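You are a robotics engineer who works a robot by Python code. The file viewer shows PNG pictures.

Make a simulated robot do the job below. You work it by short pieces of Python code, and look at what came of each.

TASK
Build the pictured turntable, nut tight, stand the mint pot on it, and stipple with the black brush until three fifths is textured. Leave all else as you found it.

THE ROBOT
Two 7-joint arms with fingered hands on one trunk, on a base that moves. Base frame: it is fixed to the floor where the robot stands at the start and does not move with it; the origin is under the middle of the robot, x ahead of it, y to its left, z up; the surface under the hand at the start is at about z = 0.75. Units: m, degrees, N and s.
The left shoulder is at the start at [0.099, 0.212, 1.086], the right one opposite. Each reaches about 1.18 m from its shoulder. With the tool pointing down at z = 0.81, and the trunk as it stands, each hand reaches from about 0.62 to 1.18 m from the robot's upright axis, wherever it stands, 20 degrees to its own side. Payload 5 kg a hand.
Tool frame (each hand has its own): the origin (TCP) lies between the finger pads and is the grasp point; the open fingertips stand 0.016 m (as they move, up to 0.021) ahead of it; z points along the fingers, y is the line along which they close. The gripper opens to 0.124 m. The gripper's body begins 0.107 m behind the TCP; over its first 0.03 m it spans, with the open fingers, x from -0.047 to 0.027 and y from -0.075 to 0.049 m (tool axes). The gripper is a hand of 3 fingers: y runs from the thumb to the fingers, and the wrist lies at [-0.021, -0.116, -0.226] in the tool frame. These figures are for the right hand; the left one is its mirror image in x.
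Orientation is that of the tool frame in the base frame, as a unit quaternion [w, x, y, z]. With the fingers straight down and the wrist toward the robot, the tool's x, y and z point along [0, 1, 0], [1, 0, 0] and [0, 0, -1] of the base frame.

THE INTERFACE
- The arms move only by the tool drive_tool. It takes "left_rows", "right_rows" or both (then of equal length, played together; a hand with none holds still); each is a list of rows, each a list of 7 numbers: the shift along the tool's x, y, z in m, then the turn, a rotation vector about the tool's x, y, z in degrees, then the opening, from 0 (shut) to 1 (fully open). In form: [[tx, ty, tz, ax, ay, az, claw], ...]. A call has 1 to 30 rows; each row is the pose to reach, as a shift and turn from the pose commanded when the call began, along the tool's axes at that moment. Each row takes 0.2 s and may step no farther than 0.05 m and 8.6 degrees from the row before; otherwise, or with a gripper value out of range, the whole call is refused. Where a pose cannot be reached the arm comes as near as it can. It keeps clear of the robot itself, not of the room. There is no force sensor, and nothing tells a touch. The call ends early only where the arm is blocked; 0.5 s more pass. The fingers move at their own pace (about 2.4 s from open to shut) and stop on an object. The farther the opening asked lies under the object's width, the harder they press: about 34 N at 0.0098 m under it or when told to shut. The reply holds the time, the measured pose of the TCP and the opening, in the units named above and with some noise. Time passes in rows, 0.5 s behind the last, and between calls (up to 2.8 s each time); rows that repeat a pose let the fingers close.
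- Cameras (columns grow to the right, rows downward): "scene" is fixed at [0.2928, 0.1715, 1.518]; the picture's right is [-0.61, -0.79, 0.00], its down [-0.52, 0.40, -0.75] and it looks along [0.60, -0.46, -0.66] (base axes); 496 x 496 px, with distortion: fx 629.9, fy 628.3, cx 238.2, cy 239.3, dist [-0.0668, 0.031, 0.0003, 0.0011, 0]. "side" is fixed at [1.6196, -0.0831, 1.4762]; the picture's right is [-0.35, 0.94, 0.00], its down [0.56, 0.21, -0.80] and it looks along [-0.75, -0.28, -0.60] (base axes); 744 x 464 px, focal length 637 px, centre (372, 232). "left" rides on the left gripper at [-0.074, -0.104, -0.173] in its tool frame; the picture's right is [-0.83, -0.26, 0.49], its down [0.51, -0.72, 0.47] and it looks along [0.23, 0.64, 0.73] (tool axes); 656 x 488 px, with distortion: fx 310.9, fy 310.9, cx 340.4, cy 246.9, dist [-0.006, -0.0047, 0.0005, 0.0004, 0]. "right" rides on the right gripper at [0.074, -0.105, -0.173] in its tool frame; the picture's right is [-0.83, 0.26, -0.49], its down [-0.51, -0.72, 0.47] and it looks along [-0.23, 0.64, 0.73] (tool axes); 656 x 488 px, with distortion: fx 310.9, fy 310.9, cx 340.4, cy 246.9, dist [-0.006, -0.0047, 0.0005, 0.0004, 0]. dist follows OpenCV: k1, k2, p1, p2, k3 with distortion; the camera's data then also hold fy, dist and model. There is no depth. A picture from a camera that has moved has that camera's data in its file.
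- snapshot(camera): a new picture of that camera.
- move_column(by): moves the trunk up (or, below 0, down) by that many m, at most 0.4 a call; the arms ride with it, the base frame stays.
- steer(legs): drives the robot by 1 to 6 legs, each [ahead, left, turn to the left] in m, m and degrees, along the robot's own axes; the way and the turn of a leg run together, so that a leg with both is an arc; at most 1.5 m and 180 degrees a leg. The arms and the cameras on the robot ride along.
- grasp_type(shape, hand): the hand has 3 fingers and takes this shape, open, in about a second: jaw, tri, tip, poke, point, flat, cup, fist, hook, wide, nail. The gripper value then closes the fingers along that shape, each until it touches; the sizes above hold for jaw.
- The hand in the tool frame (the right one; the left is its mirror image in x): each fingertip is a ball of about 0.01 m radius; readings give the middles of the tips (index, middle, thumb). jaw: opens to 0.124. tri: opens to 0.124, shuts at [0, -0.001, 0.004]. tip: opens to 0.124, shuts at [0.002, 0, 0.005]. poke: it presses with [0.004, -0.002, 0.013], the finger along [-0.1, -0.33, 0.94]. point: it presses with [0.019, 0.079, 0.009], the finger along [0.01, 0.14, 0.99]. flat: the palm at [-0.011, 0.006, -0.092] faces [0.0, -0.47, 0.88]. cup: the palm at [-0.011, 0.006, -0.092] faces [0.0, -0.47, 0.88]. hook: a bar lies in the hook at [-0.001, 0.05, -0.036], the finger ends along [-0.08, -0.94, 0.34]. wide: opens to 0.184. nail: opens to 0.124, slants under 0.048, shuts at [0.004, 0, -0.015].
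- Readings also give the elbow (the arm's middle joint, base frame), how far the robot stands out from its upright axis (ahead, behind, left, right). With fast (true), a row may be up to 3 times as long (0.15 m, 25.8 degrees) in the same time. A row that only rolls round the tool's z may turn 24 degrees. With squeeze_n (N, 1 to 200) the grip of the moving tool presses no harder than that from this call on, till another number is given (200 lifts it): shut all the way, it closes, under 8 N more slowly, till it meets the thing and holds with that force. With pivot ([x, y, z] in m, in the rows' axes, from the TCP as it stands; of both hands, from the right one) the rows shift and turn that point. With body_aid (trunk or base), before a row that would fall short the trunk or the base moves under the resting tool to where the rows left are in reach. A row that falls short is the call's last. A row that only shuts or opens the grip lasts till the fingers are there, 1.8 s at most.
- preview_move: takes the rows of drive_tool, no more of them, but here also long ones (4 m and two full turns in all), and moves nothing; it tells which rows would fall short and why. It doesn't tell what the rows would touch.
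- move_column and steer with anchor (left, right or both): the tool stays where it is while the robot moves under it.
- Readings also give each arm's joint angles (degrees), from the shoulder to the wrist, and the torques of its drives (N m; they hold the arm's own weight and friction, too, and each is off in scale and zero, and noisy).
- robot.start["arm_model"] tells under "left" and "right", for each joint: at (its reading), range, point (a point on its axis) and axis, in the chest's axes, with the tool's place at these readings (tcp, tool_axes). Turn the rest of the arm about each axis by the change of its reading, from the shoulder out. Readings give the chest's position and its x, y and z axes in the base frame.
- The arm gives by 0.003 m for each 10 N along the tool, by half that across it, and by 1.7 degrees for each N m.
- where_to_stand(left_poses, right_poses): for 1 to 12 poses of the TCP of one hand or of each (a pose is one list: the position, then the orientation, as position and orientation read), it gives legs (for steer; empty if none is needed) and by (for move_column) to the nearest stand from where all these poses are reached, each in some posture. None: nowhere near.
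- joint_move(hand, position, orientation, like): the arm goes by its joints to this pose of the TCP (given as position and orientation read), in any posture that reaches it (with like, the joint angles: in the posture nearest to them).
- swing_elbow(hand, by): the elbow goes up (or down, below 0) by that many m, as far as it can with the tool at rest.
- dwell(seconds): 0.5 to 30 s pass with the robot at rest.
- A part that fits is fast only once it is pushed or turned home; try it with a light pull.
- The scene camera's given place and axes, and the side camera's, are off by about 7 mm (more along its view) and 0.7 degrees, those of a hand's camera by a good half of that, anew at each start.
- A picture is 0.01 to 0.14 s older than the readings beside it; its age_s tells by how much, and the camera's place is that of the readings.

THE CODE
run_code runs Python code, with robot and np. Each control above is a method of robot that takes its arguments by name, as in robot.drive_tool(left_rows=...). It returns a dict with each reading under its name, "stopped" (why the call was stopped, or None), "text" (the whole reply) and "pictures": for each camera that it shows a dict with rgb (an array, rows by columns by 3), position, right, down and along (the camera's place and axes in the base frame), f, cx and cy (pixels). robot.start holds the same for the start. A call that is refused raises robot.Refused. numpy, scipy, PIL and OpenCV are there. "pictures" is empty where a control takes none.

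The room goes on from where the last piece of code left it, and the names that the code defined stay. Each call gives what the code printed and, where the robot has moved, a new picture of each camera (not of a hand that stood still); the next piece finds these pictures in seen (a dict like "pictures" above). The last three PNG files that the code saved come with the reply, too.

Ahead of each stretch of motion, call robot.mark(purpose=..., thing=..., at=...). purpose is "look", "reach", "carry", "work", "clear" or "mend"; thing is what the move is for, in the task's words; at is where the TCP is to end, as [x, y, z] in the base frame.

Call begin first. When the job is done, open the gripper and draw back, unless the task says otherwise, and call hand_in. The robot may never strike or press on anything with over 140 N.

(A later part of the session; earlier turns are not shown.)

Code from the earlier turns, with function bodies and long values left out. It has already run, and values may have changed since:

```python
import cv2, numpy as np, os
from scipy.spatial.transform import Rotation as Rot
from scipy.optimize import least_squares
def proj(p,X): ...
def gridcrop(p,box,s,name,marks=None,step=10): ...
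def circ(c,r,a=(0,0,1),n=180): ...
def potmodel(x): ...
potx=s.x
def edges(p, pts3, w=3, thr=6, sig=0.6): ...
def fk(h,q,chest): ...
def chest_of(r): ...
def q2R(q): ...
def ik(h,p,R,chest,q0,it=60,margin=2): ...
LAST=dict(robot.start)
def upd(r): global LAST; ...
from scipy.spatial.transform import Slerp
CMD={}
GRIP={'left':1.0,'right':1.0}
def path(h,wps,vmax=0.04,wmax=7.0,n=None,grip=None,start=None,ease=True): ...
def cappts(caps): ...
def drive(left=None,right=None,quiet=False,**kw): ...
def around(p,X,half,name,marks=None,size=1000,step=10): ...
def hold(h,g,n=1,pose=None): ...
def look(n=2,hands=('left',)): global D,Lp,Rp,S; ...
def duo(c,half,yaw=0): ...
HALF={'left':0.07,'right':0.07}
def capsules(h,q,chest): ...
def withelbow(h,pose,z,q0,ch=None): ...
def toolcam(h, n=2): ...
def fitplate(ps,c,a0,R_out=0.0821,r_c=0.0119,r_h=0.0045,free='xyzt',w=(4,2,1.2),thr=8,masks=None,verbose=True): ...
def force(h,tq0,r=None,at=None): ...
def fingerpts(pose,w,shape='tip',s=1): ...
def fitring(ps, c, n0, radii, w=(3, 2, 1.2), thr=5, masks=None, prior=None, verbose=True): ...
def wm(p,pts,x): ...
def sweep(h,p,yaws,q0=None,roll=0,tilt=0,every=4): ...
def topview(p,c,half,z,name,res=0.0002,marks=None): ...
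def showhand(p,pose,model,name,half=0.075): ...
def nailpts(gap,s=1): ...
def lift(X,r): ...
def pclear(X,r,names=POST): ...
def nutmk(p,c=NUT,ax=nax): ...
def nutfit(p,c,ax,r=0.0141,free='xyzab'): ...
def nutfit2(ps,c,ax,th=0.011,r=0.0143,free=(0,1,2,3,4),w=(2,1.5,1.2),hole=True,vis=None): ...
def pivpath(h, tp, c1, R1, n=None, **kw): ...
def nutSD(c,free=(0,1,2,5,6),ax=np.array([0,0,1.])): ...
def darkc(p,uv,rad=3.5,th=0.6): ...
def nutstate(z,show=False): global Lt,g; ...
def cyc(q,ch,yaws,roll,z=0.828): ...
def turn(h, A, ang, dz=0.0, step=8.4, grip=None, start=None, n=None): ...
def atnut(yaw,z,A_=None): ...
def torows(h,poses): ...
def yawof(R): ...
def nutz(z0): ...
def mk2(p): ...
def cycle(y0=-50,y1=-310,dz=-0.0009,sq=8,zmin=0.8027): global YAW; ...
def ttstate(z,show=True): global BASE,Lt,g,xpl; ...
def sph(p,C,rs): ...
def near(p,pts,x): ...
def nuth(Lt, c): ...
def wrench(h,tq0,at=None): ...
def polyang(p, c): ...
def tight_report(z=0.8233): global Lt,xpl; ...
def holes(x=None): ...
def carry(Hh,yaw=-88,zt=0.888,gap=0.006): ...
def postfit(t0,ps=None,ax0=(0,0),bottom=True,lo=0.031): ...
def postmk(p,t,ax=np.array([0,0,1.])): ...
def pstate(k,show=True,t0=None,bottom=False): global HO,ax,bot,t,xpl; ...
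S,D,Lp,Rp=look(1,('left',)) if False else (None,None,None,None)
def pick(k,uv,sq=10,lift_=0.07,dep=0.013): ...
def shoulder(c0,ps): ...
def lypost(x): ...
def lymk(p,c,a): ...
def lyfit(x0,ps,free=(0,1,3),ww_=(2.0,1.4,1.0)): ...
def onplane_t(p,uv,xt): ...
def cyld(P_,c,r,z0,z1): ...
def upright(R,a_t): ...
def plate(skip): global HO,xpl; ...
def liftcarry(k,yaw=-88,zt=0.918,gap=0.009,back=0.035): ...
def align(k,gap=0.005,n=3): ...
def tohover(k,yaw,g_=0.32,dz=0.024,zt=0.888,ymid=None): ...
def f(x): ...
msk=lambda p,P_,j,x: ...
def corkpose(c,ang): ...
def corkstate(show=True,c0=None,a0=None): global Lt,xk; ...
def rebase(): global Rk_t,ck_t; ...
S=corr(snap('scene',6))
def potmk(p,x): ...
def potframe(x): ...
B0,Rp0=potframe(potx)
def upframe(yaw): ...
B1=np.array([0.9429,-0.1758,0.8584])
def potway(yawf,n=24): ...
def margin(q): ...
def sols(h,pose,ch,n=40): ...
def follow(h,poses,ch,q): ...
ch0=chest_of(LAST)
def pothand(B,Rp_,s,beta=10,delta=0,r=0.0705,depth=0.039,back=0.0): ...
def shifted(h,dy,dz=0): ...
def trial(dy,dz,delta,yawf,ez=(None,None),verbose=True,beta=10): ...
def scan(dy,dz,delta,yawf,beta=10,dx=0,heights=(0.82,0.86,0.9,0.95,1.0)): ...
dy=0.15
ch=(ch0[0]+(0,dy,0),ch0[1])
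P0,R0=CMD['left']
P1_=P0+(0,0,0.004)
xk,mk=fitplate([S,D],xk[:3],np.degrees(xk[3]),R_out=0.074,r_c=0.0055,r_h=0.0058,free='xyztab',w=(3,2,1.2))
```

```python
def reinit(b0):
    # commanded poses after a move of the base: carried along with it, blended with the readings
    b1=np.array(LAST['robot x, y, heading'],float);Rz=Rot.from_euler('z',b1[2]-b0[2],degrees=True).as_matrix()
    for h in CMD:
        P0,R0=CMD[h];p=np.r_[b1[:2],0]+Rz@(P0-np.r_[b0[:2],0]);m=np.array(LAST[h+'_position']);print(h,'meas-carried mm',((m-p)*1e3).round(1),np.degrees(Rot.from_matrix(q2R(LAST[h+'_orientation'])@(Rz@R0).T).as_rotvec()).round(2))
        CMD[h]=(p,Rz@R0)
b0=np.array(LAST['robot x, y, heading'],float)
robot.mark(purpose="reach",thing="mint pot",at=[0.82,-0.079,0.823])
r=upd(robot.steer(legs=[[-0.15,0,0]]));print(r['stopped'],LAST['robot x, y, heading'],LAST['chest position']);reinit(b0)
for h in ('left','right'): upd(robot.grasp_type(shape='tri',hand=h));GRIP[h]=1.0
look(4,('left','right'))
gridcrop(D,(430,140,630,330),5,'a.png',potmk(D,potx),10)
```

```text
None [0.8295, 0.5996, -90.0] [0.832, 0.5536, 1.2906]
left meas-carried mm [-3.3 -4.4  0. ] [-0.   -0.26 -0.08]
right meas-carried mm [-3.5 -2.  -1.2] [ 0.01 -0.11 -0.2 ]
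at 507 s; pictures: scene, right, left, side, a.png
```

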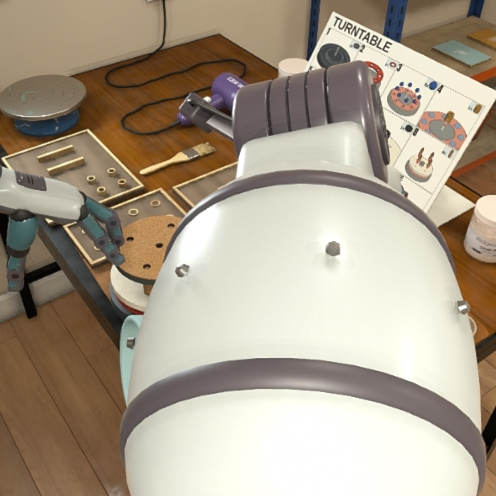

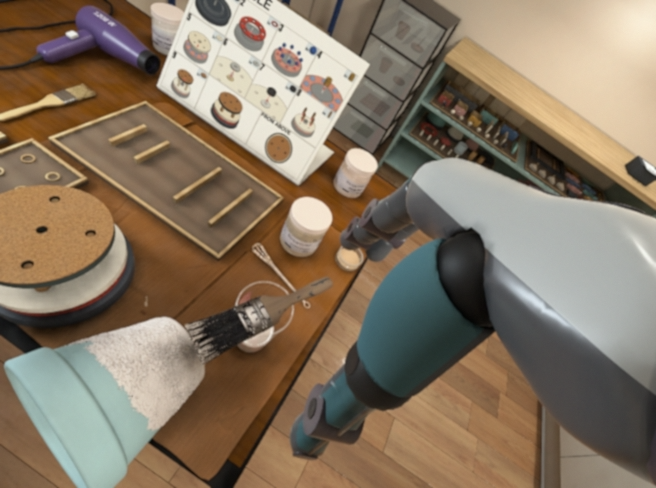

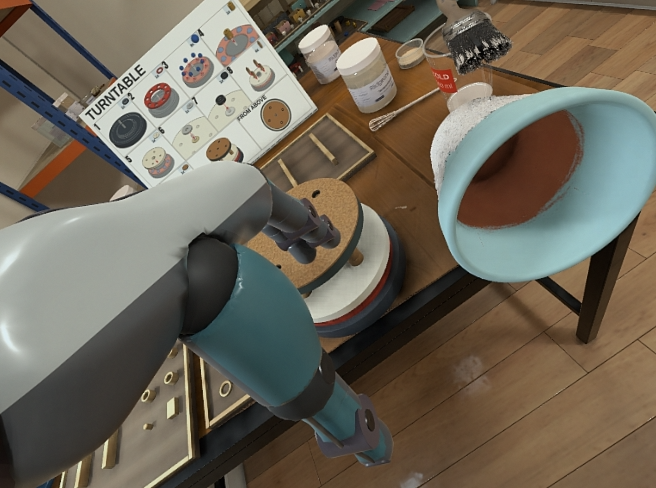

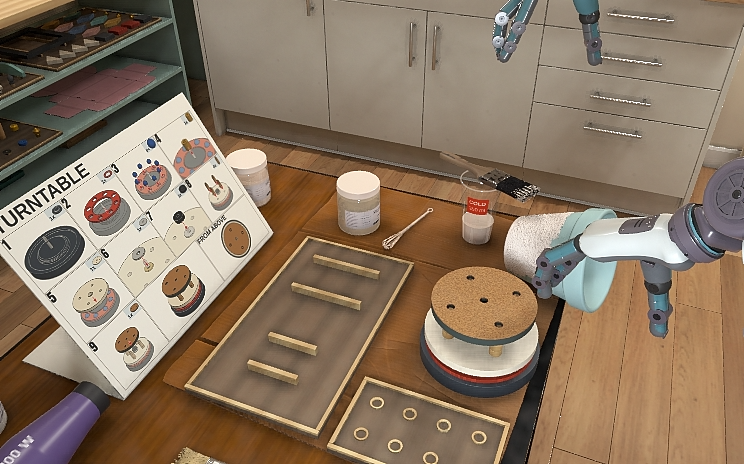

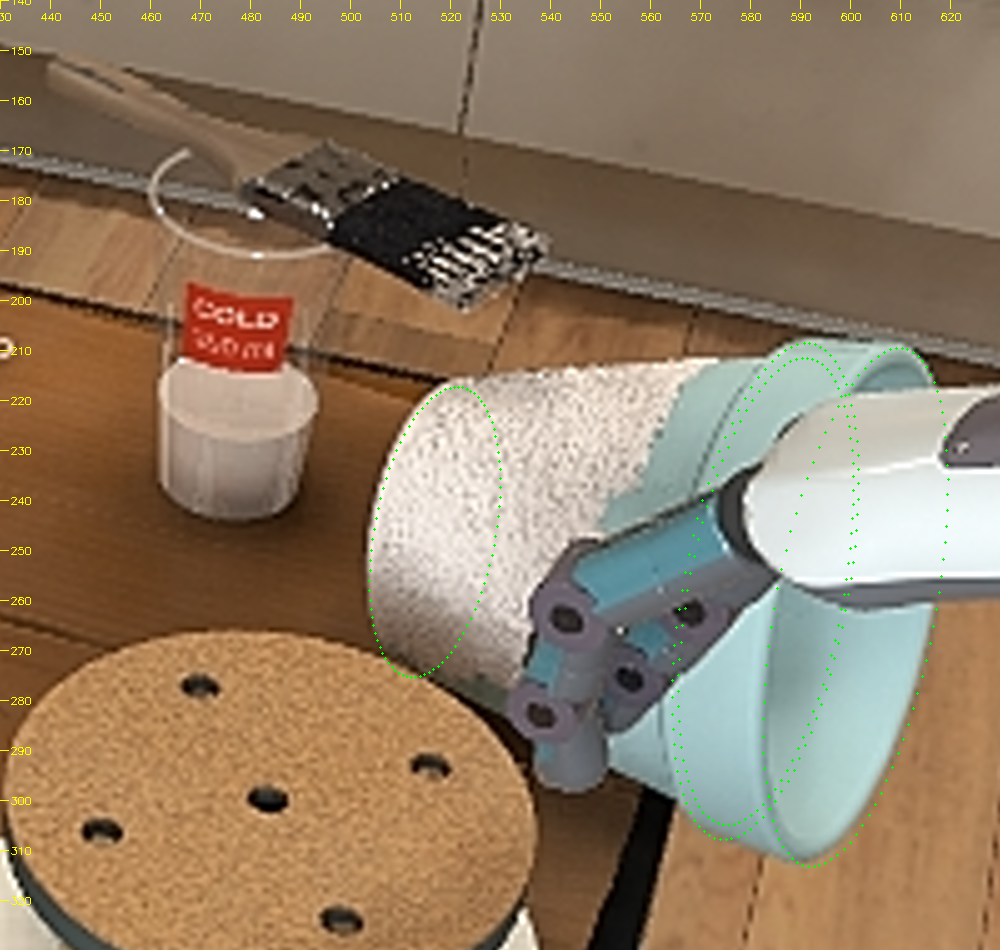

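```python
KEEP=dict(D=D,Lp=Lp,Rp=Rp)
Rz=Rot.from_euler('z',0.2,degrees=True).as_matrix();b1=np.array(LAST['robot x, y, heading'],float)
for h in CMD:
    p,R=CMD[h];p0=np.r_[b0[:2],0]+Rz.T@(p-np.r_[b1[:2],0]);CMD[h]=(p0+(0,0.1518,0),Rz.T@R);print(h,((np.array(LAST[h+'_position'])-CMD[h][0])*1e3).round(1))
KEEP['Lt']=toolcam('left',4);KEEP['Rt']=toolcam('right',4)
PAR=dict(left=(1,16,16),right=(-1,5,-15))
def ph(h,B,R,**k): s,b,d=PAR[h];return pothand(B,R,s,b,d,**k)
def handpts(h,pose,w):
    P_,r_=fingerpts(pose,w,'tri',1 if h=='left' else -1);return P_,r_
def potdist(P_,B,R):
    L=(P_-B)@R;r=np.hypot(L[:,0],L[:,1]);z=L[:,2]
    prof=np.array([(0,0),(0.0505,0),(0.0761,0.116),(0.081,0.116),(0.0831,0.145),(0.076,0.145),(0.045,0.008),(0,0.008)]);q=np.c_[r,z];d=np.full(len(q),9.)
    for a,b in zip(prof[:-1],prof[1:]):
        t=np.clip((q-a)@(b-a)/((b-a)@(b-a)),0,1);d=np.minimum(d,np.linalg.norm(q-a-t[:,None]*(b-a),axis=1))
    return d
def mutual(ql,qr,ch):
    A,ra=cappts(capsules('left',ql,ch));Bq,rb=cappts(capsules('right',qr,ch));return (np.linalg.norm(A[:,None]-Bq[None],axis=2)-ra[:,None]-rb[None]).min()
def sim2(L_,R_,pots=None,show=True,q0=None):
    ch=chest_of(LAST);q=dict(q0) if q0 else {h:np.array(LAST[h+'_joint angles'],float) for h in CMD};out=[]
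    for i,(l,r) in enumerate(zip(L_,R_)):
        row=[];B,R=pots[i] if pots else (B0,Rp0)
        for h,x in(('left',l),('right',r)):
            q[h],e=ik(h,x[0],x[1],ch,q[h]);P_,r_=handpts(h,x[:2],0.01+x[2]*0.062);A,ra=cappts(capsules(h,q[h],ch)[:6]+capsules(h,q[h],ch)[8:])
            row+=[e,margin(q[h]),q[h][5],(potdist(P_,B,R)-r_).min(),(potdist(A,B,R)-ra).min()]
        out.append(row+[mutual(q['left'],q['right'],ch)])
    out=np.array(out)
    if show: print('     err margin q6 fingers-pot arm-pot | the same right | mutual');print(out.round(3))
    for h in q: print(h,q[h].round(),fk(h,q[h],ch)[2][3].round(2))
    return q
HALF['left']=HALF['right']=0.035
pre={h:ph(h,B0,Rp0,back=0.08,r=0.075) for h in CMD}
def mid(h,f): return Slerp([0,1],Rot.from_matrix([CMD[h][1],pre[h][1]]))(f).as_matrix()
wl=[((0.945,0.03,0.90),mid('left',0.3)),((0.885,0.045,0.862),mid('left',0.8)),pre['left']];wr=[((0.625,-0.03,1.02),mid('right',0.4)),((0.68,0.06,0.885),mid('right',0.85)),pre['right']]
N=max(len(path('left',wl)),len(path('right',wr)));print(N)
L_=path('left',wl,n=N,grip=0.36);R_=path('right',wr,n=N,grip=0.36)
np.set_printoptions(linewidth=200)
qpre=sim2(L_,R_)
print(robot.preview_move(left_rows=torows('left',L_),right_rows=torows('right',R_))['text'])
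```

```text
left [-1.3  0.9 -2. ]
right [-1.6  1.4 -0.3]
21
     err margin q6 fingers-pot arm-pot | the same right | mutual
[[  0.     16.127 -80.05    0.087   0.134   0.     36.415 -60.085   0.224   0.297   0.273]
 [  0.     12.976 -76.682   0.088   0.138   0.     31.621 -59.258   0.211   0.281   0.273]
 [  0.     10.237 -73.051   0.09    0.143   0.     27.117 -58.508   0.199   0.265   0.273]
 [  0.      8.009 -69.109   0.093   0.15    0.     22.915 -57.836   0.187   0.25    0.273]
 [  0.      6.377 -64.809   0.096   0.157   0.     19.034 -57.242   0.176   0.234   0.273]
 [  0.      5.409 -60.122   0.099   0.163   0.     15.496 -56.725   0.161   0.219   0.27 ]
 [  0.      5.118 -55.084   0.101   0.168   0.     12.328 -56.279   0.147   0.205   0.255]
 [  0.      5.328 -49.95    0.101   0.171   0.      9.56  -55.89    0.132   0.192   0.241]
 [  0.      5.983 -44.784   0.1     0.173   0.      7.177 -55.555   0.117   0.179   0.227]
 [  0.      7.045 -39.588   0.098   0.174   0.      5.015 -55.349   0.102   0.168   0.212]
 [  0.      8.466 -34.34    0.095   0.174   0.      3.163 -55.274   0.086   0.157   0.196]
 [  0.     10.19  -28.977   0.093   0.173   0.002   2.    -54.933   0.073   0.147   0.181]
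 [  0.     12.16  -23.36    0.091   0.172   0.008   2.    -53.81    0.063   0.135   0.165]
 [  0.     14.315 -17.175   0.089   0.17    0.011   2.    -53.694   0.056   0.127   0.147]
 [  0.     16.609  -9.442   0.088   0.168   0.01    2.    -54.585   0.054   0.125   0.128]
 [  0.     18.971   3.375   0.088   0.165   0.004   2.    -55.884   0.049   0.128   0.111]
 [  0.     21.575  17.808   0.085   0.159   0.      2.75  -56.376   0.047   0.129   0.095]
 [  0.     24.997  25.879   0.072   0.145   0.      4.601 -55.833   0.045   0.124   0.079]
 [  0.     28.971  32.527   0.052   0.126   0.      7.096 -54.764   0.04    0.115   0.063]
 [  0.     32.867  37.978   0.032   0.106   0.      9.741 -53.479   0.036   0.105   0.048]
 [  0.     34.264  39.799   0.025   0.099   0.     10.726 -52.986   0.031   0.101   0.043]]
left [ 19.  28. -22. 110. -68.  40.   2.] [1.26 0.53 0.85]
right [  94.   58. -122.  133.  -37.  -53.   36.] [0.23 0.28 1.17]
every row is in reach
left fingertips at the last pose, as now bent (base frame): [[0.783, 0.031, 0.827], [0.782, 0.033, 0.853], [0.908, -0.04, 0.842]]
right fingertips at the last pose, as now bent (base frame): [[0.767, 0.027, 0.833], [0.767, 0.016, 0.856], [0.628, 0.05, 0.839]]
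at 511 s; pictures: scene, side
```

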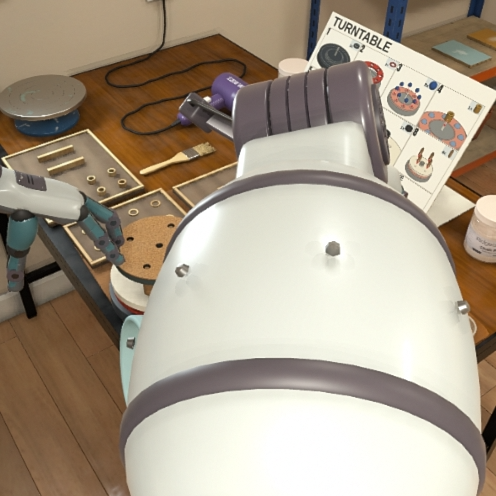

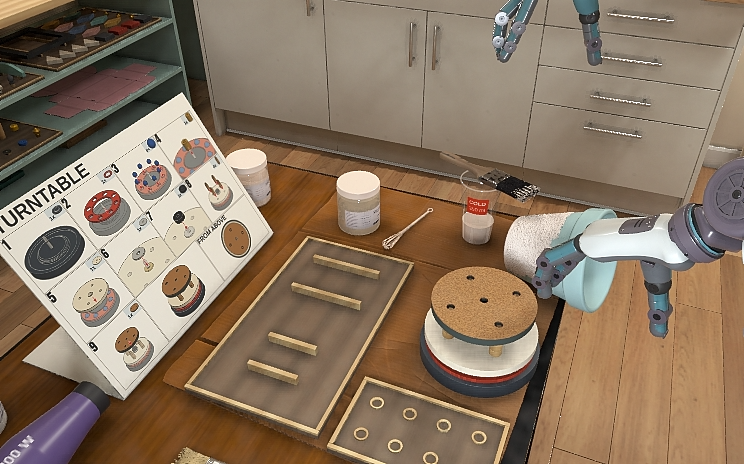

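```python
def potway(yawf=-12,vmax=0.016,wmax=4):
    Rf=upframe(yawf);sl=Slerp([0,1],Rot.from_matrix([Rp0,Rf]))
    W=[(B0+(0.006,0.022,0.012),0.08),(np.array([0.765,-0.095,0.84]),0.5),(np.array([0.825,-0.11,0.878]),0.92),(np.array([0.90,-0.155,0.882]),1),(B1+(0,0,0.012),1)]
    return path('left',[(b,sl(f).as_matrix()) for b,f in W],start=(B0,Rp0),vmax=vmax,wmax=wmax)
way=potway();ch=chest_of(LAST)
for wr in ([pre['right']],[((0.63,-0.07,0.99),mid('right',0.3)),((0.68,0.035,0.88),mid('right',0.75)),pre['right']],[((0.62,-0.06,0.96),mid('right',0.45)),((0.665,0.03,0.865),mid('right',0.85)),pre['right']],[((0.59,-0.08,0.97),mid('right',0.5)),((0.64,0.03,0.865),mid('right',0.9)),pre['right']]):
    R_=path('right',wr,n=22,grip=0.36);m0,Q0=follow('right',[(p,R) for p,R,_ in R_],ch,np.array(LAST['right_joint angles']))
    cl=min((potdist(handpts('right',(p,R),0.035)[0],B0,Rp0)-0.013).min() for p,R,_ in R_)
    m,Q=follow('right',[ph('right',B0,Rp0,back=0.04),ph('right',B0,Rp0)]+[ph('right',B,R) for B,R,_ in way],ch,Q0[-1]);Q=np.array(Q)
    print('m0 %.0f clear %.3f'%(m0,cl),Q0[-1].round(),fk('right',Q0[-1],ch)[2][3].round(2),'m %.0f step %.0f |q6| %.0f'%(m,np.abs(np.diff(Q[1:],axis=0)).max(),np.abs(Q[:,5]).min()),Q[-1].round())
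```

```text
m0 9 clear -0.008 [  81.   61. -107.  133.  -35.  -48.   28.] [0.22 0.32 1.14] m 9 step 22 |q6| 15 [ 118.   27. -112.   78.  142.  -47.  -46.]
m0 5 clear 0.015 [  83.   61. -110.  133.  -35.  -49.   29.] [0.22 0.32 1.14] m 3 step 31 |q6| 10 [ 119.   27. -113.   78.  143.  -46.  -47.]
m0 8 clear 0.007 [  80.   62. -106.  133.  -34.  -48.   28.] [0.21 0.33 1.13] m 11 step 19 |q6| 16 [ 118.   27. -111.   78.  141.  -47.  -46.]
m0 8 clear 0.014 [  77.   62. -103.  133.  -34.  -47.   26.] [0.21 0.33 1.13] m 13 step 15 |q6| 21 [ 117.   28. -108.   78.  138.  -48.  -44.]
at 511 s; pictures: none, as the robot has not moved
```

```python
wr=[((0.585,-0.07,0.975),mid('right',0.5)),((0.63,0.042,0.868),mid('right',0.9)),pre['right']]
N=22;L_=path('left',wl,n=N,grip=0.36);R_=path('right',wr,n=N,grip=0.36)
qpre=sim2(L_,R_,show=False)
cl=min((potdist(handpts('right',(p,R),0.035)[0],B0,Rp0)-0.013).min() for p,R,_ in R_);m0,Q0=follow('right',[(p,R) for p,R,_ in R_],ch,np.array(LAST['right_joint angles']));print(cl,m0)
tx=robot.preview_move(left_rows=torows('left',L_),right_rows=torows('right',R_))['text'];print(tx[:100])
assert cl>0.018 and m0>4 and tx.startswith('every row')
drive(left=L_,right=R_);print(LAST['left_joint angles'],LAST['right_joint angles'],LAST['left_fingertips'],LAST['right_fingertips'])
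```

```text
left [ 19.  29. -22. 110. -67.  39.   2.] [1.26 0.53 0.86]
right [  77.   62. -104.  133.  -34.  -48.   26.] [0.21 0.33 1.13]
0.021234343576851097 6.556613042201377
every row is in reach
left fingertips at the last pose, as now bent (base frame): [[0.783, 0.031, 0.
left: cmd [ 0.8466 -0.0016  0.8415] meas-cmd mm [-1.4  1.3  0.8] rot [-0.3 -0.1 -0.2] w 0.044 elbow [1.27 0.52 0.86]
right: cmd [0.7002 0.0373 0.8436] meas-cmd mm [ 0.8  0.1 -0.8] rot [-0.1 -0.1  0. ] w 0.0448 elbow [0.21 0.33 1.12]
[20.2, 29.8, -23.7, 109.6, -65.6, 38.4, 0.8] [76.1, 61.8, -102.4, 133.1, -34.2, -47.2, 25.9] [[-0.0122, 0.0318, 0.005], [0.0127, 0.0324, 0.0051], [-0.0006, -0.0338, 0.0038]] [[0.0121, 0.0317, 0.0052], [-0.0136, 0.0313, 0.0039], [0.0005, -0.0328, 0.0028]]
at 518 s; pictures: scene, right, left, side
```

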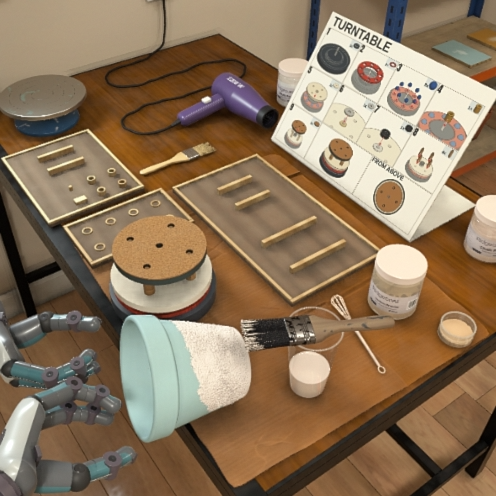

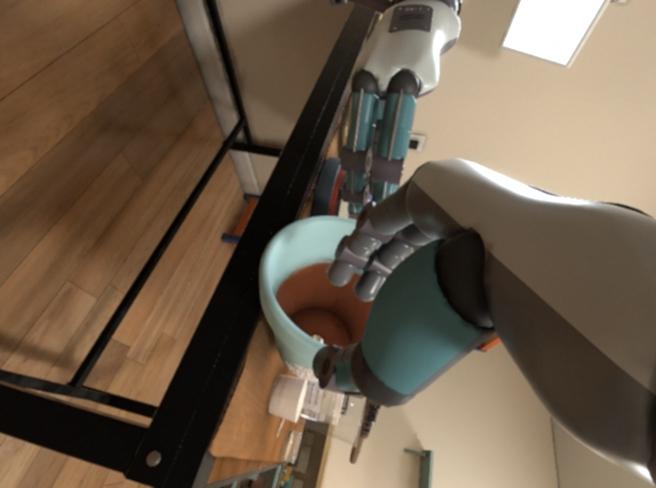

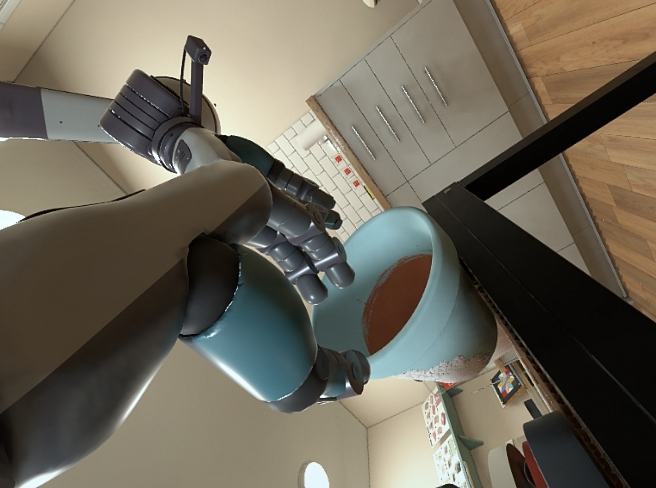

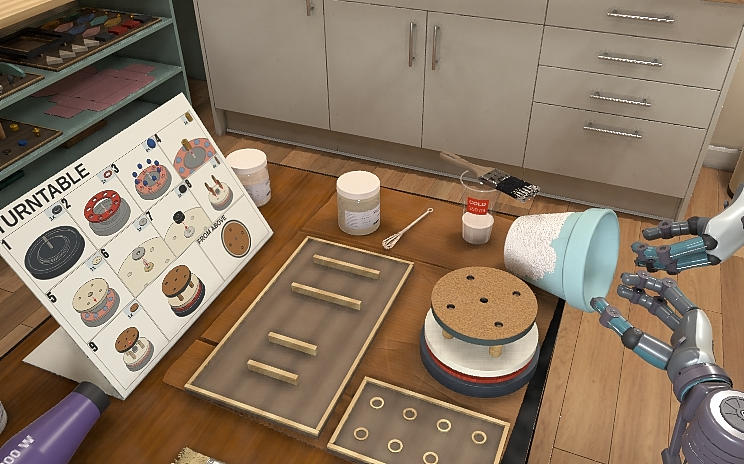

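```python
look(6,());KEEP['S']=S;KEEP['D2']=D;Lt=toolcam('left',3);Rt=toolcam('right',3)
from scipy.spatial import ConvexHull
def potsil(p,x):
    # outline points (3D) of the pot as seen from p: the hull of the collar, and of the body
    b,r,a=potmodel(x);out=[]
    H,rb,rt,rr1,rr2,hr=x[5:11];c=x[:3]
    def gens(c1,r1,c2,r2):
        A=circ(c1,r1,a,n=360);Bq=circ(c2,r2,a,n=360);n=np.cross(Bq-A,np.gradient(A,axis=0));s=((A-p['position'])*n).sum(1);i=np.where(s*np.roll(s,1)<0)[0];return [(A[j],Bq[j]) for j in i[:2]]
    for A,Bq in gens(c,rb,c+a*(H-hr),rt): out.append(np.linspace(A+0.1*(Bq-A),A+0.85*(Bq-A),20))
    for A,Bq in gens(c+a*(H-hr),rr1,c+a*H,rr2): out.append(np.linspace(A+0.15*(Bq-A),A+0.8*(Bq-A),8))
    C=circ(c+a*H,rr2-0.0008,a,n=120);n=(C-(c+a*H))/rr2;m=((p['position']-C)*n).sum(1)<0 if (p['position']-c-a*H)@a>0 else np.ones(120,bool)
    i0=np.argmax(~m&np.roll(m,1)) if (~m).any() else 0;idx=np.roll(np.arange(120),-i0);out.append(C[idx[m[idx]]][2:-2])
    C=circ(c,rb,a,n=120);n=(C-c)/rb*0.977-0.21*a;m=((p['position']-C)*n).sum(1)>0
    if (p['position']-c)@a>0:
        i0=np.argmax(~m&np.roll(m,1));idx=np.roll(np.arange(120),-i0);out.append(C[idx[m[idx]]][2:-2])
    return out
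def potfit(ps,x0,free=(0,1,2,3,4),ww_=(3,2,1.3),thr=6):
    x=np.array(x0,float);free=list(free)
    for ww in ww_:
        Cs=[potsil(p,x) for p in ps];E=[[edges(p,c,ww,thr) for c in C] for p,C in zip(ps,Cs)];B,R=potframe(x);Ls=[[(c-B)@R for c in C] for C in Cs]
        def f(y):
            z=x.copy();z[free]=y;B,R=potframe(z);return np.concatenate([((proj(p,B+l@R.T)-e)*n).sum(1)[ok] for p,Ep,Lp_ in zip(ps,E,Ls) for l,(e,n,ok) in zip(Lp_,Ep)])
        s=least_squares(f,x[free],loss='cauchy',f_scale=0.4,x_scale=np.array([1e-3]*3+[0.01]*2)[free]);x[free]=s.x
    return x,(len(s.fun),round(float(np.median(np.abs(s.fun))),2))
xp,info=potfit([S,D],potx);print(xp[:3].round(4),np.degrees(xp[3:5]).round(1),info,((xp-potx)[:3]*1e3).round(1))
Bq,Rq=potframe(xp);print('mouth',(Bq+0.145*Rq[:,2]).round(4),'old',(B0+0.145*Rp0[:,2]).round(4))
mk=lambda p:proj(p,np.vstack(potsil(p,xp)+[circ(Bq+0.145*Rq[:,2],0.076,Rq[:,2],n=60)]))
gridcrop(Lt,(290,190,510,400),4.5,'a.png',mk(Lt),20);gridcrop(Rt,(230,195,420,400),4.5,'b.png',mk(Rt),20);gridcrop(S,(105,295,275,455),6,'c.png',mk(S),10)
```

```text
[ 0.7246 -0.1617  0.8022] [74.8 12.6] (318, 0.18) [-0.7 -1.2  3. ]
mouth [ 0.7616 -0.0251  0.8338] old [ 0.7618 -0.0242  0.8324]
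at 518 s; pictures: a.png, b.png, c.png
```

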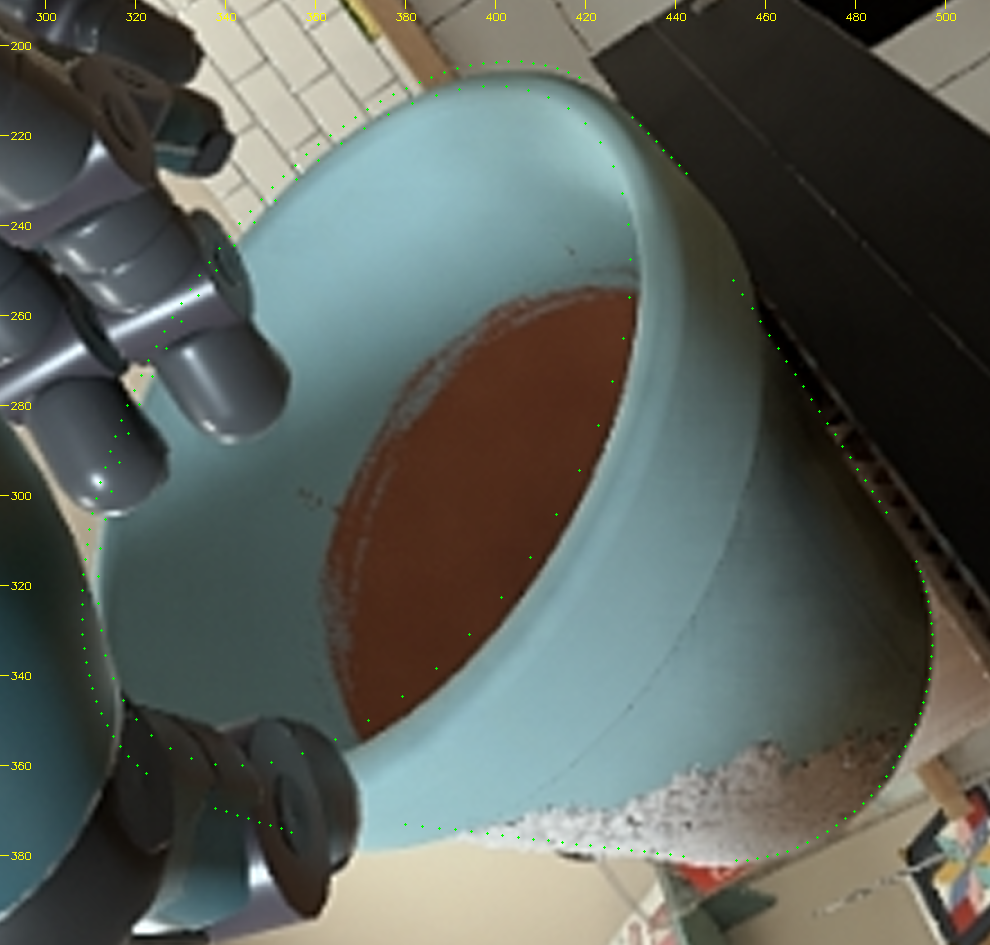

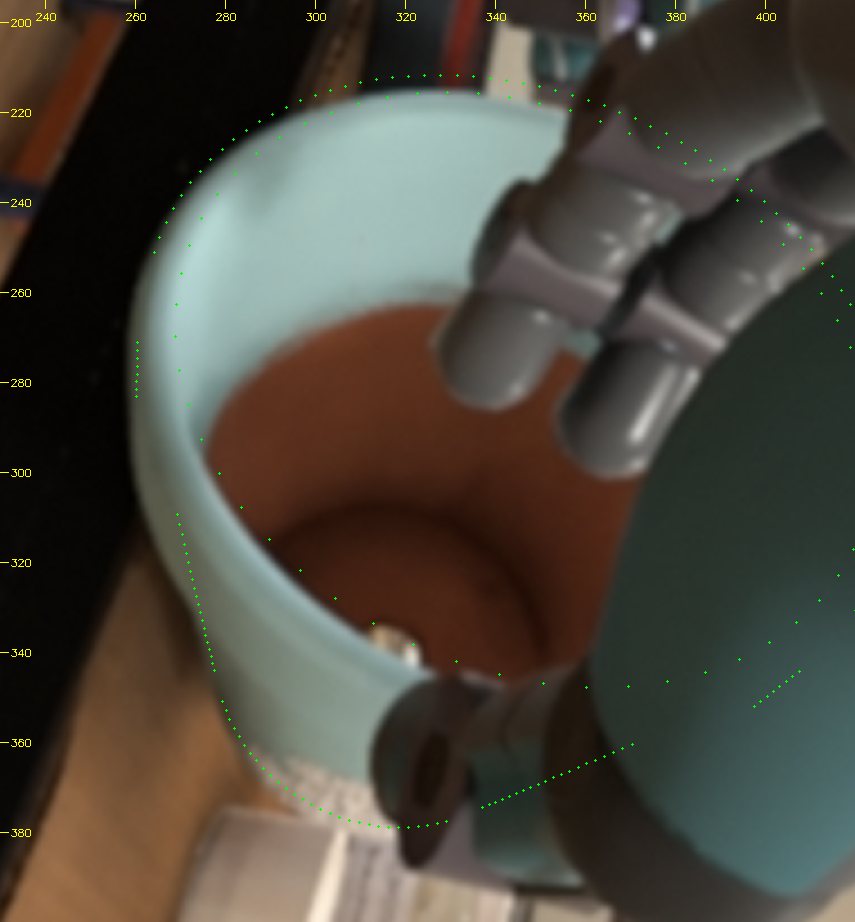

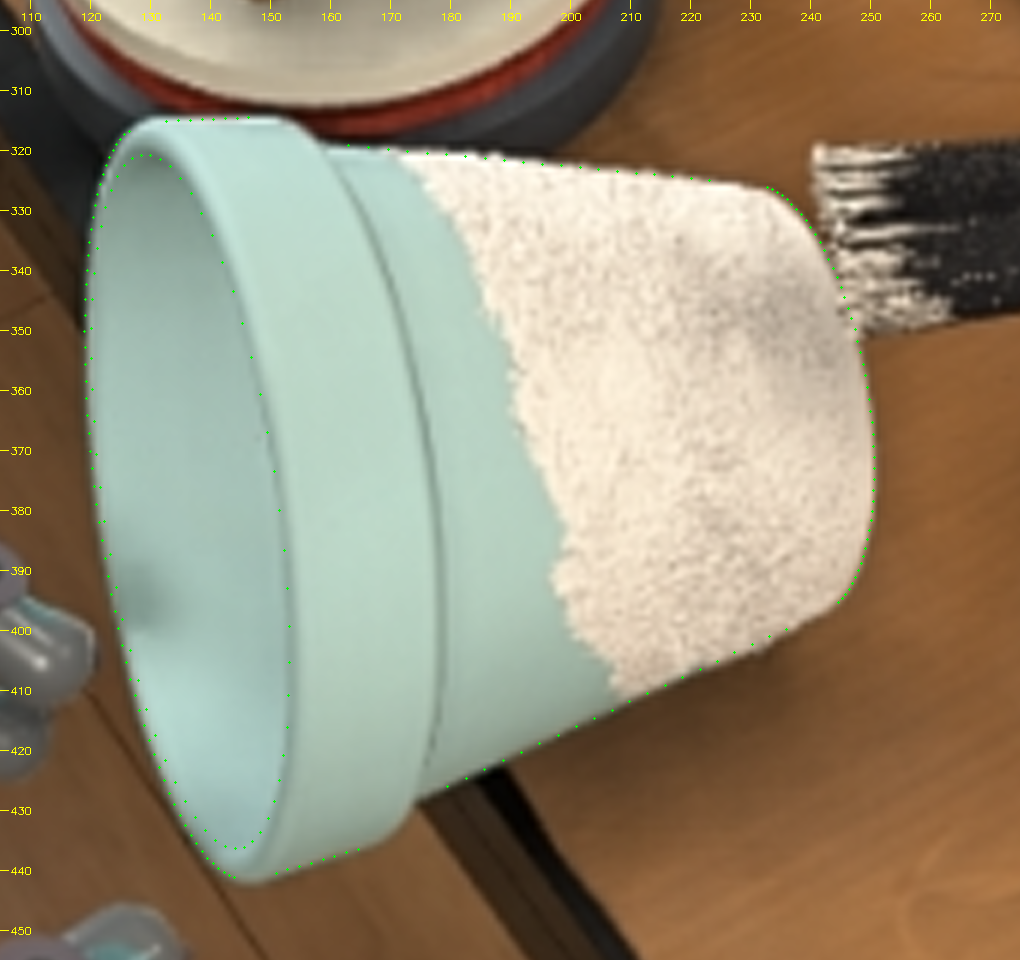

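```python
potx=xp.copy();B0,Rp0=potframe(potx);DEP=0.0405
def both(k1): return {h:path(h,[ph(h,B0,Rp0,**k) for k in k1],n=7) for h in CMD}
mv=both([dict(back=0.045,r=0.0775,depth=DEP),dict(back=0.0,r=0.072,depth=DEP)])
sim2(mv['left'],mv['right'])
tx=robot.preview_move(left_rows=torows('left',mv['left']),right_rows=torows('right',mv['right']))['text'];print(tx[:100]);assert tx.startswith('every row')
```

```text
err margin q6 fingers-pot arm-pot | the same right | mutual
[[  0.     35.173  38.544   0.022   0.095   0.     11.438 -46.584   0.027   0.095   0.045]
 [  0.     37.224  39.339   0.014   0.08    0.     13.059 -45.143   0.018   0.081   0.047]
 [  0.     39.318  40.096   0.011   0.066   0.     14.756 -43.837   0.012   0.067   0.048]
 [  0.     41.338  40.59    0.012   0.052   0.     16.506 -42.449   0.012   0.052   0.047]
 [  0.     43.351  40.976   0.011   0.037   0.     18.304 -41.09    0.011   0.038   0.043]
 [  0.     45.197  41.283   0.013   0.024   0.     19.987 -39.927   0.012   0.024   0.039]
 [  0.     45.851  41.381   0.014   0.02    0.     20.591 -39.538   0.011   0.02    0.037]]
left [ 29.  24. -26.  98. -65.  41.  -1.] [1.23 0.46 0.85]
right [  79.   60. -100.  123.  -32.  -40.   29.] [0.22 0.32 1.13]
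every row is in reach
left fingertips at the last pose, as now bent (base frame): [[0.792, -0.067, 0
at 518 s; pictures: scene, side
```

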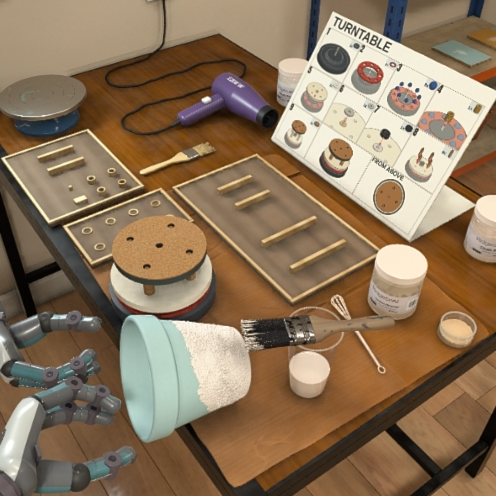

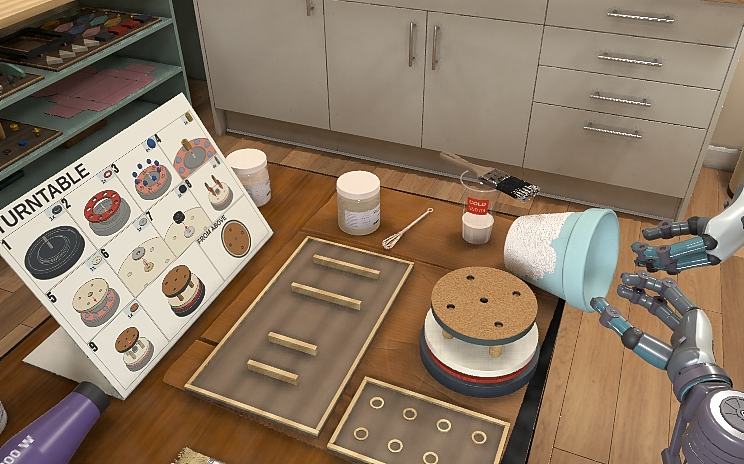

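```python
drive(**mv);look(3,());Lt=toolcam('left',2);Rt=toolcam('right',2)
xq,info=potfit([S,D],potx);print(((xq-potx)[:3]*1e3).round(1),info)
gridcrop(S,(60,285,275,495),4.6,'a.png',None,20);gridcrop(D,(490,180,690,360),5,'b.png',None,20)
tqL=np.array(LAST['left_joint torques']);tqR=np.array(LAST['right_joint torques'])
```

```text
left: cmd [ 0.8228 -0.0787  0.8247] meas-cmd mm [0.8 0.8 0.3] rot [-0.4 -0.3  0. ] w 0.044 elbow [1.22 0.46 0.84]
right: cmd [ 0.6824 -0.0409  0.8268] meas-cmd mm [ 0.3  0.2 -0.2] rot [0.  0.  0.3] w 0.0448 elbow [0.22 0.32 1.13]
[-0.2  0.1 -0. ] (284, 0.22)
at 519 s; pictures: scene, right, left, side, a.png, b.png
```

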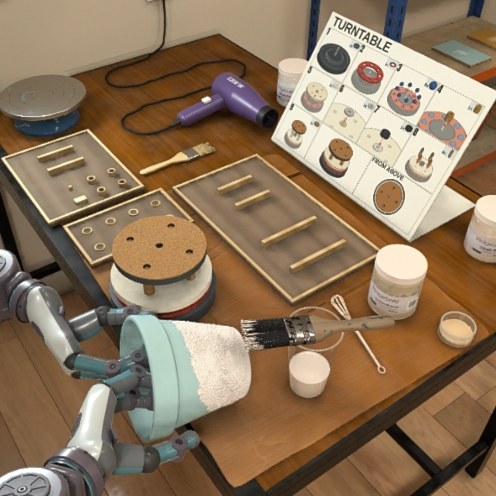

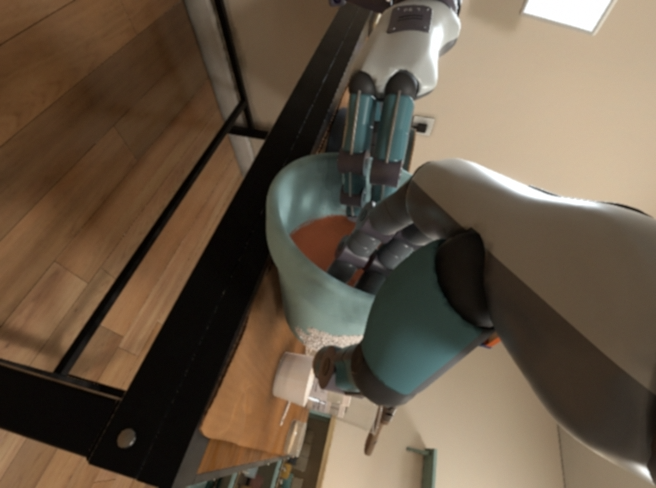

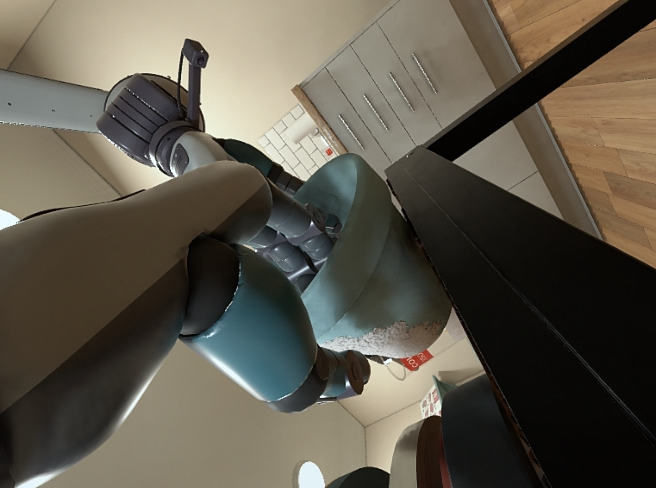

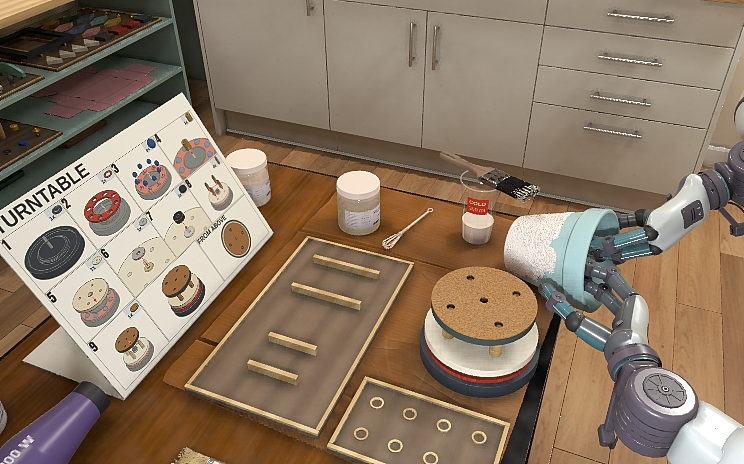

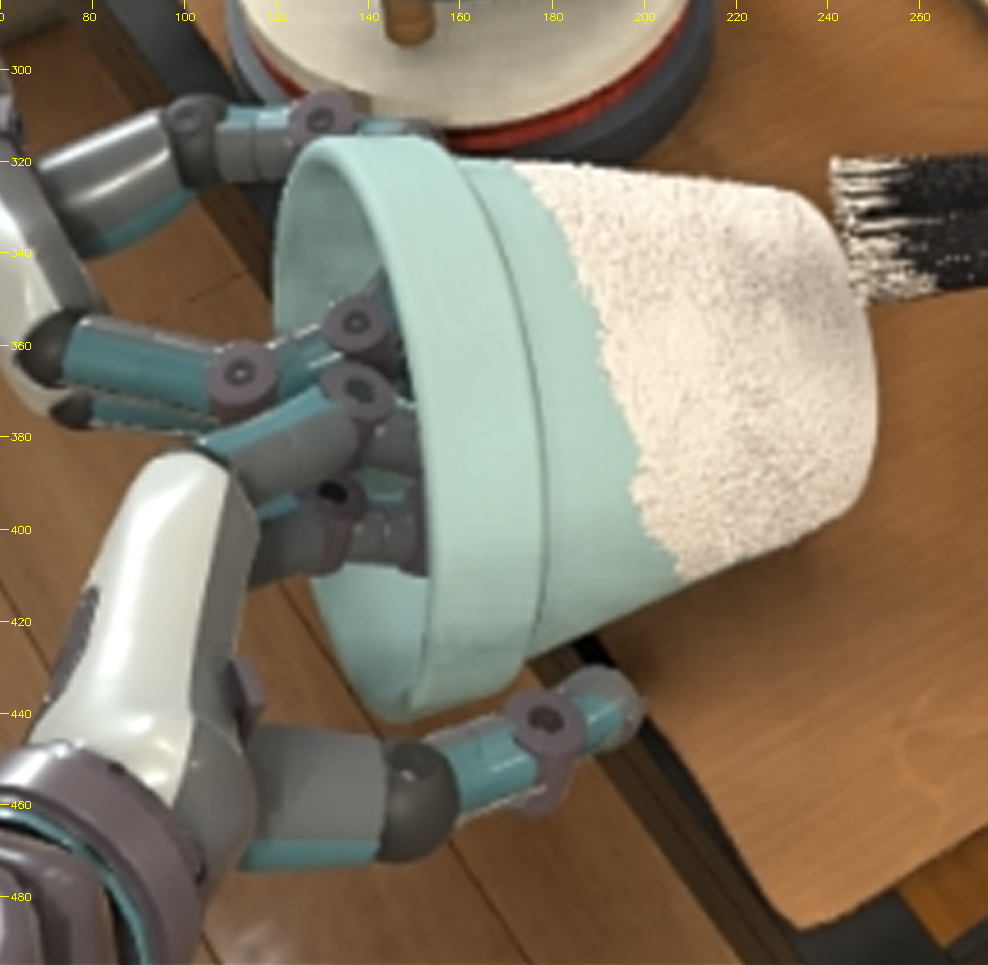

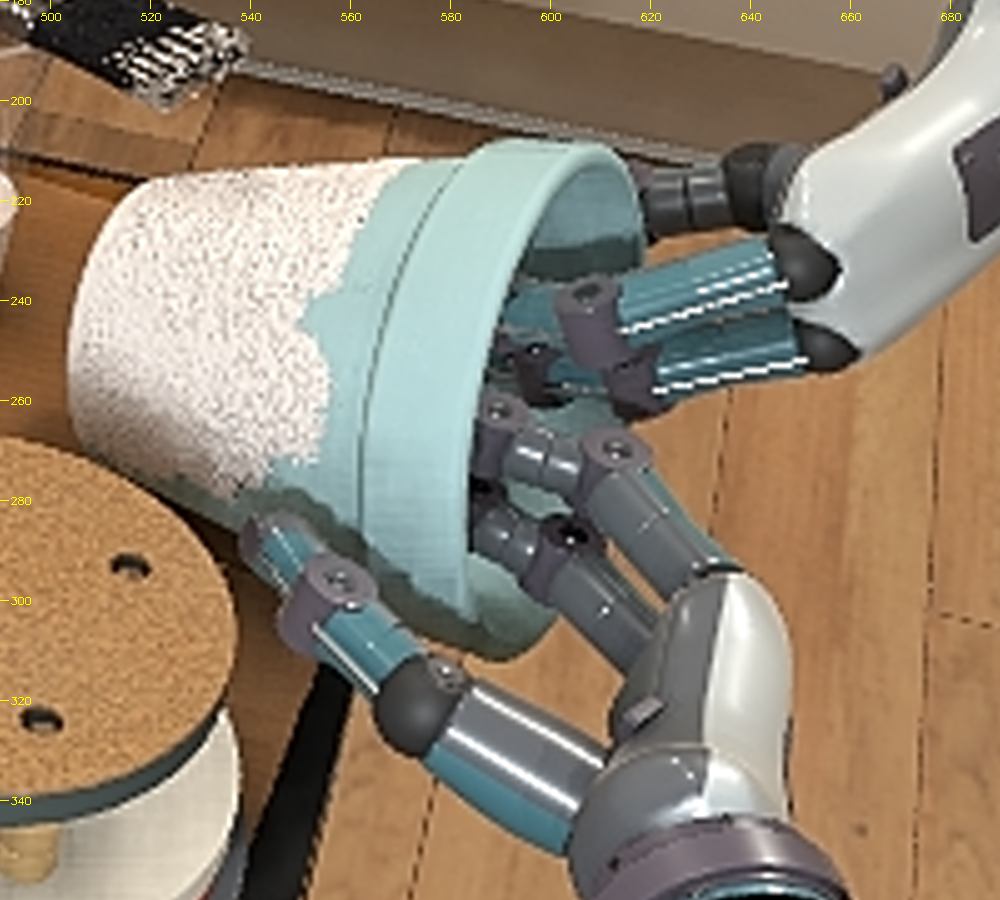

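```python
drive(left=hold('left',0.16,1)+hold('left',0.0,1),right=hold('right',0.16,1)+hold('right',0.0,1),squeeze_n=26)
print(LAST['left_fingertips'],LAST['right_fingertips']);print('F',force('left',tqL).round(1),force('right',tqR).round(1))
look(3,());xq,info=potfit([S,D],potx);print(((xq-potx)[:3]*1e3).round(1),np.degrees((xq-potx)[3:5]).round(1),info)
gridcrop(S,(60,285,275,495),4.6,'a.png',None,20);gridcrop(D,(490,180,690,360),5,'b.png',None,20)
```

```text
left: cmd [ 0.8228 -0.0787  0.8247] meas-cmd mm [-0.7  1.6  0.8] rot [-0.1 -0.1 -0.4] w 0.0065 elbow [1.22 0.46 0.85]
right: cmd [ 0.6824 -0.0409  0.8268] meas-cmd mm [ 0.6  1.7 -0.2] rot [ 0.2 -0.2  0.4] w 0.0085 elbow [0.22 0.32 1.13]
[[-0.0126, 0.01, 0.0051], [0.0117, 0.0074, 0.0038], [-0.0003, -0.0132, 0.0024]] [[0.0124, 0.0105, 0.005], [-0.0129, 0.0106, 0.0037], [-0.0007, -0.0131, 0.0024]]
F [ 3.6 -0.2 -0.5] [-3.3 -1.  -0.3]
[-2.   0.6 -0.1] [-1.1  0.1] (269, 0.2)
at 523 s; pictures: scene, right, left, side, a.png, b.png
```

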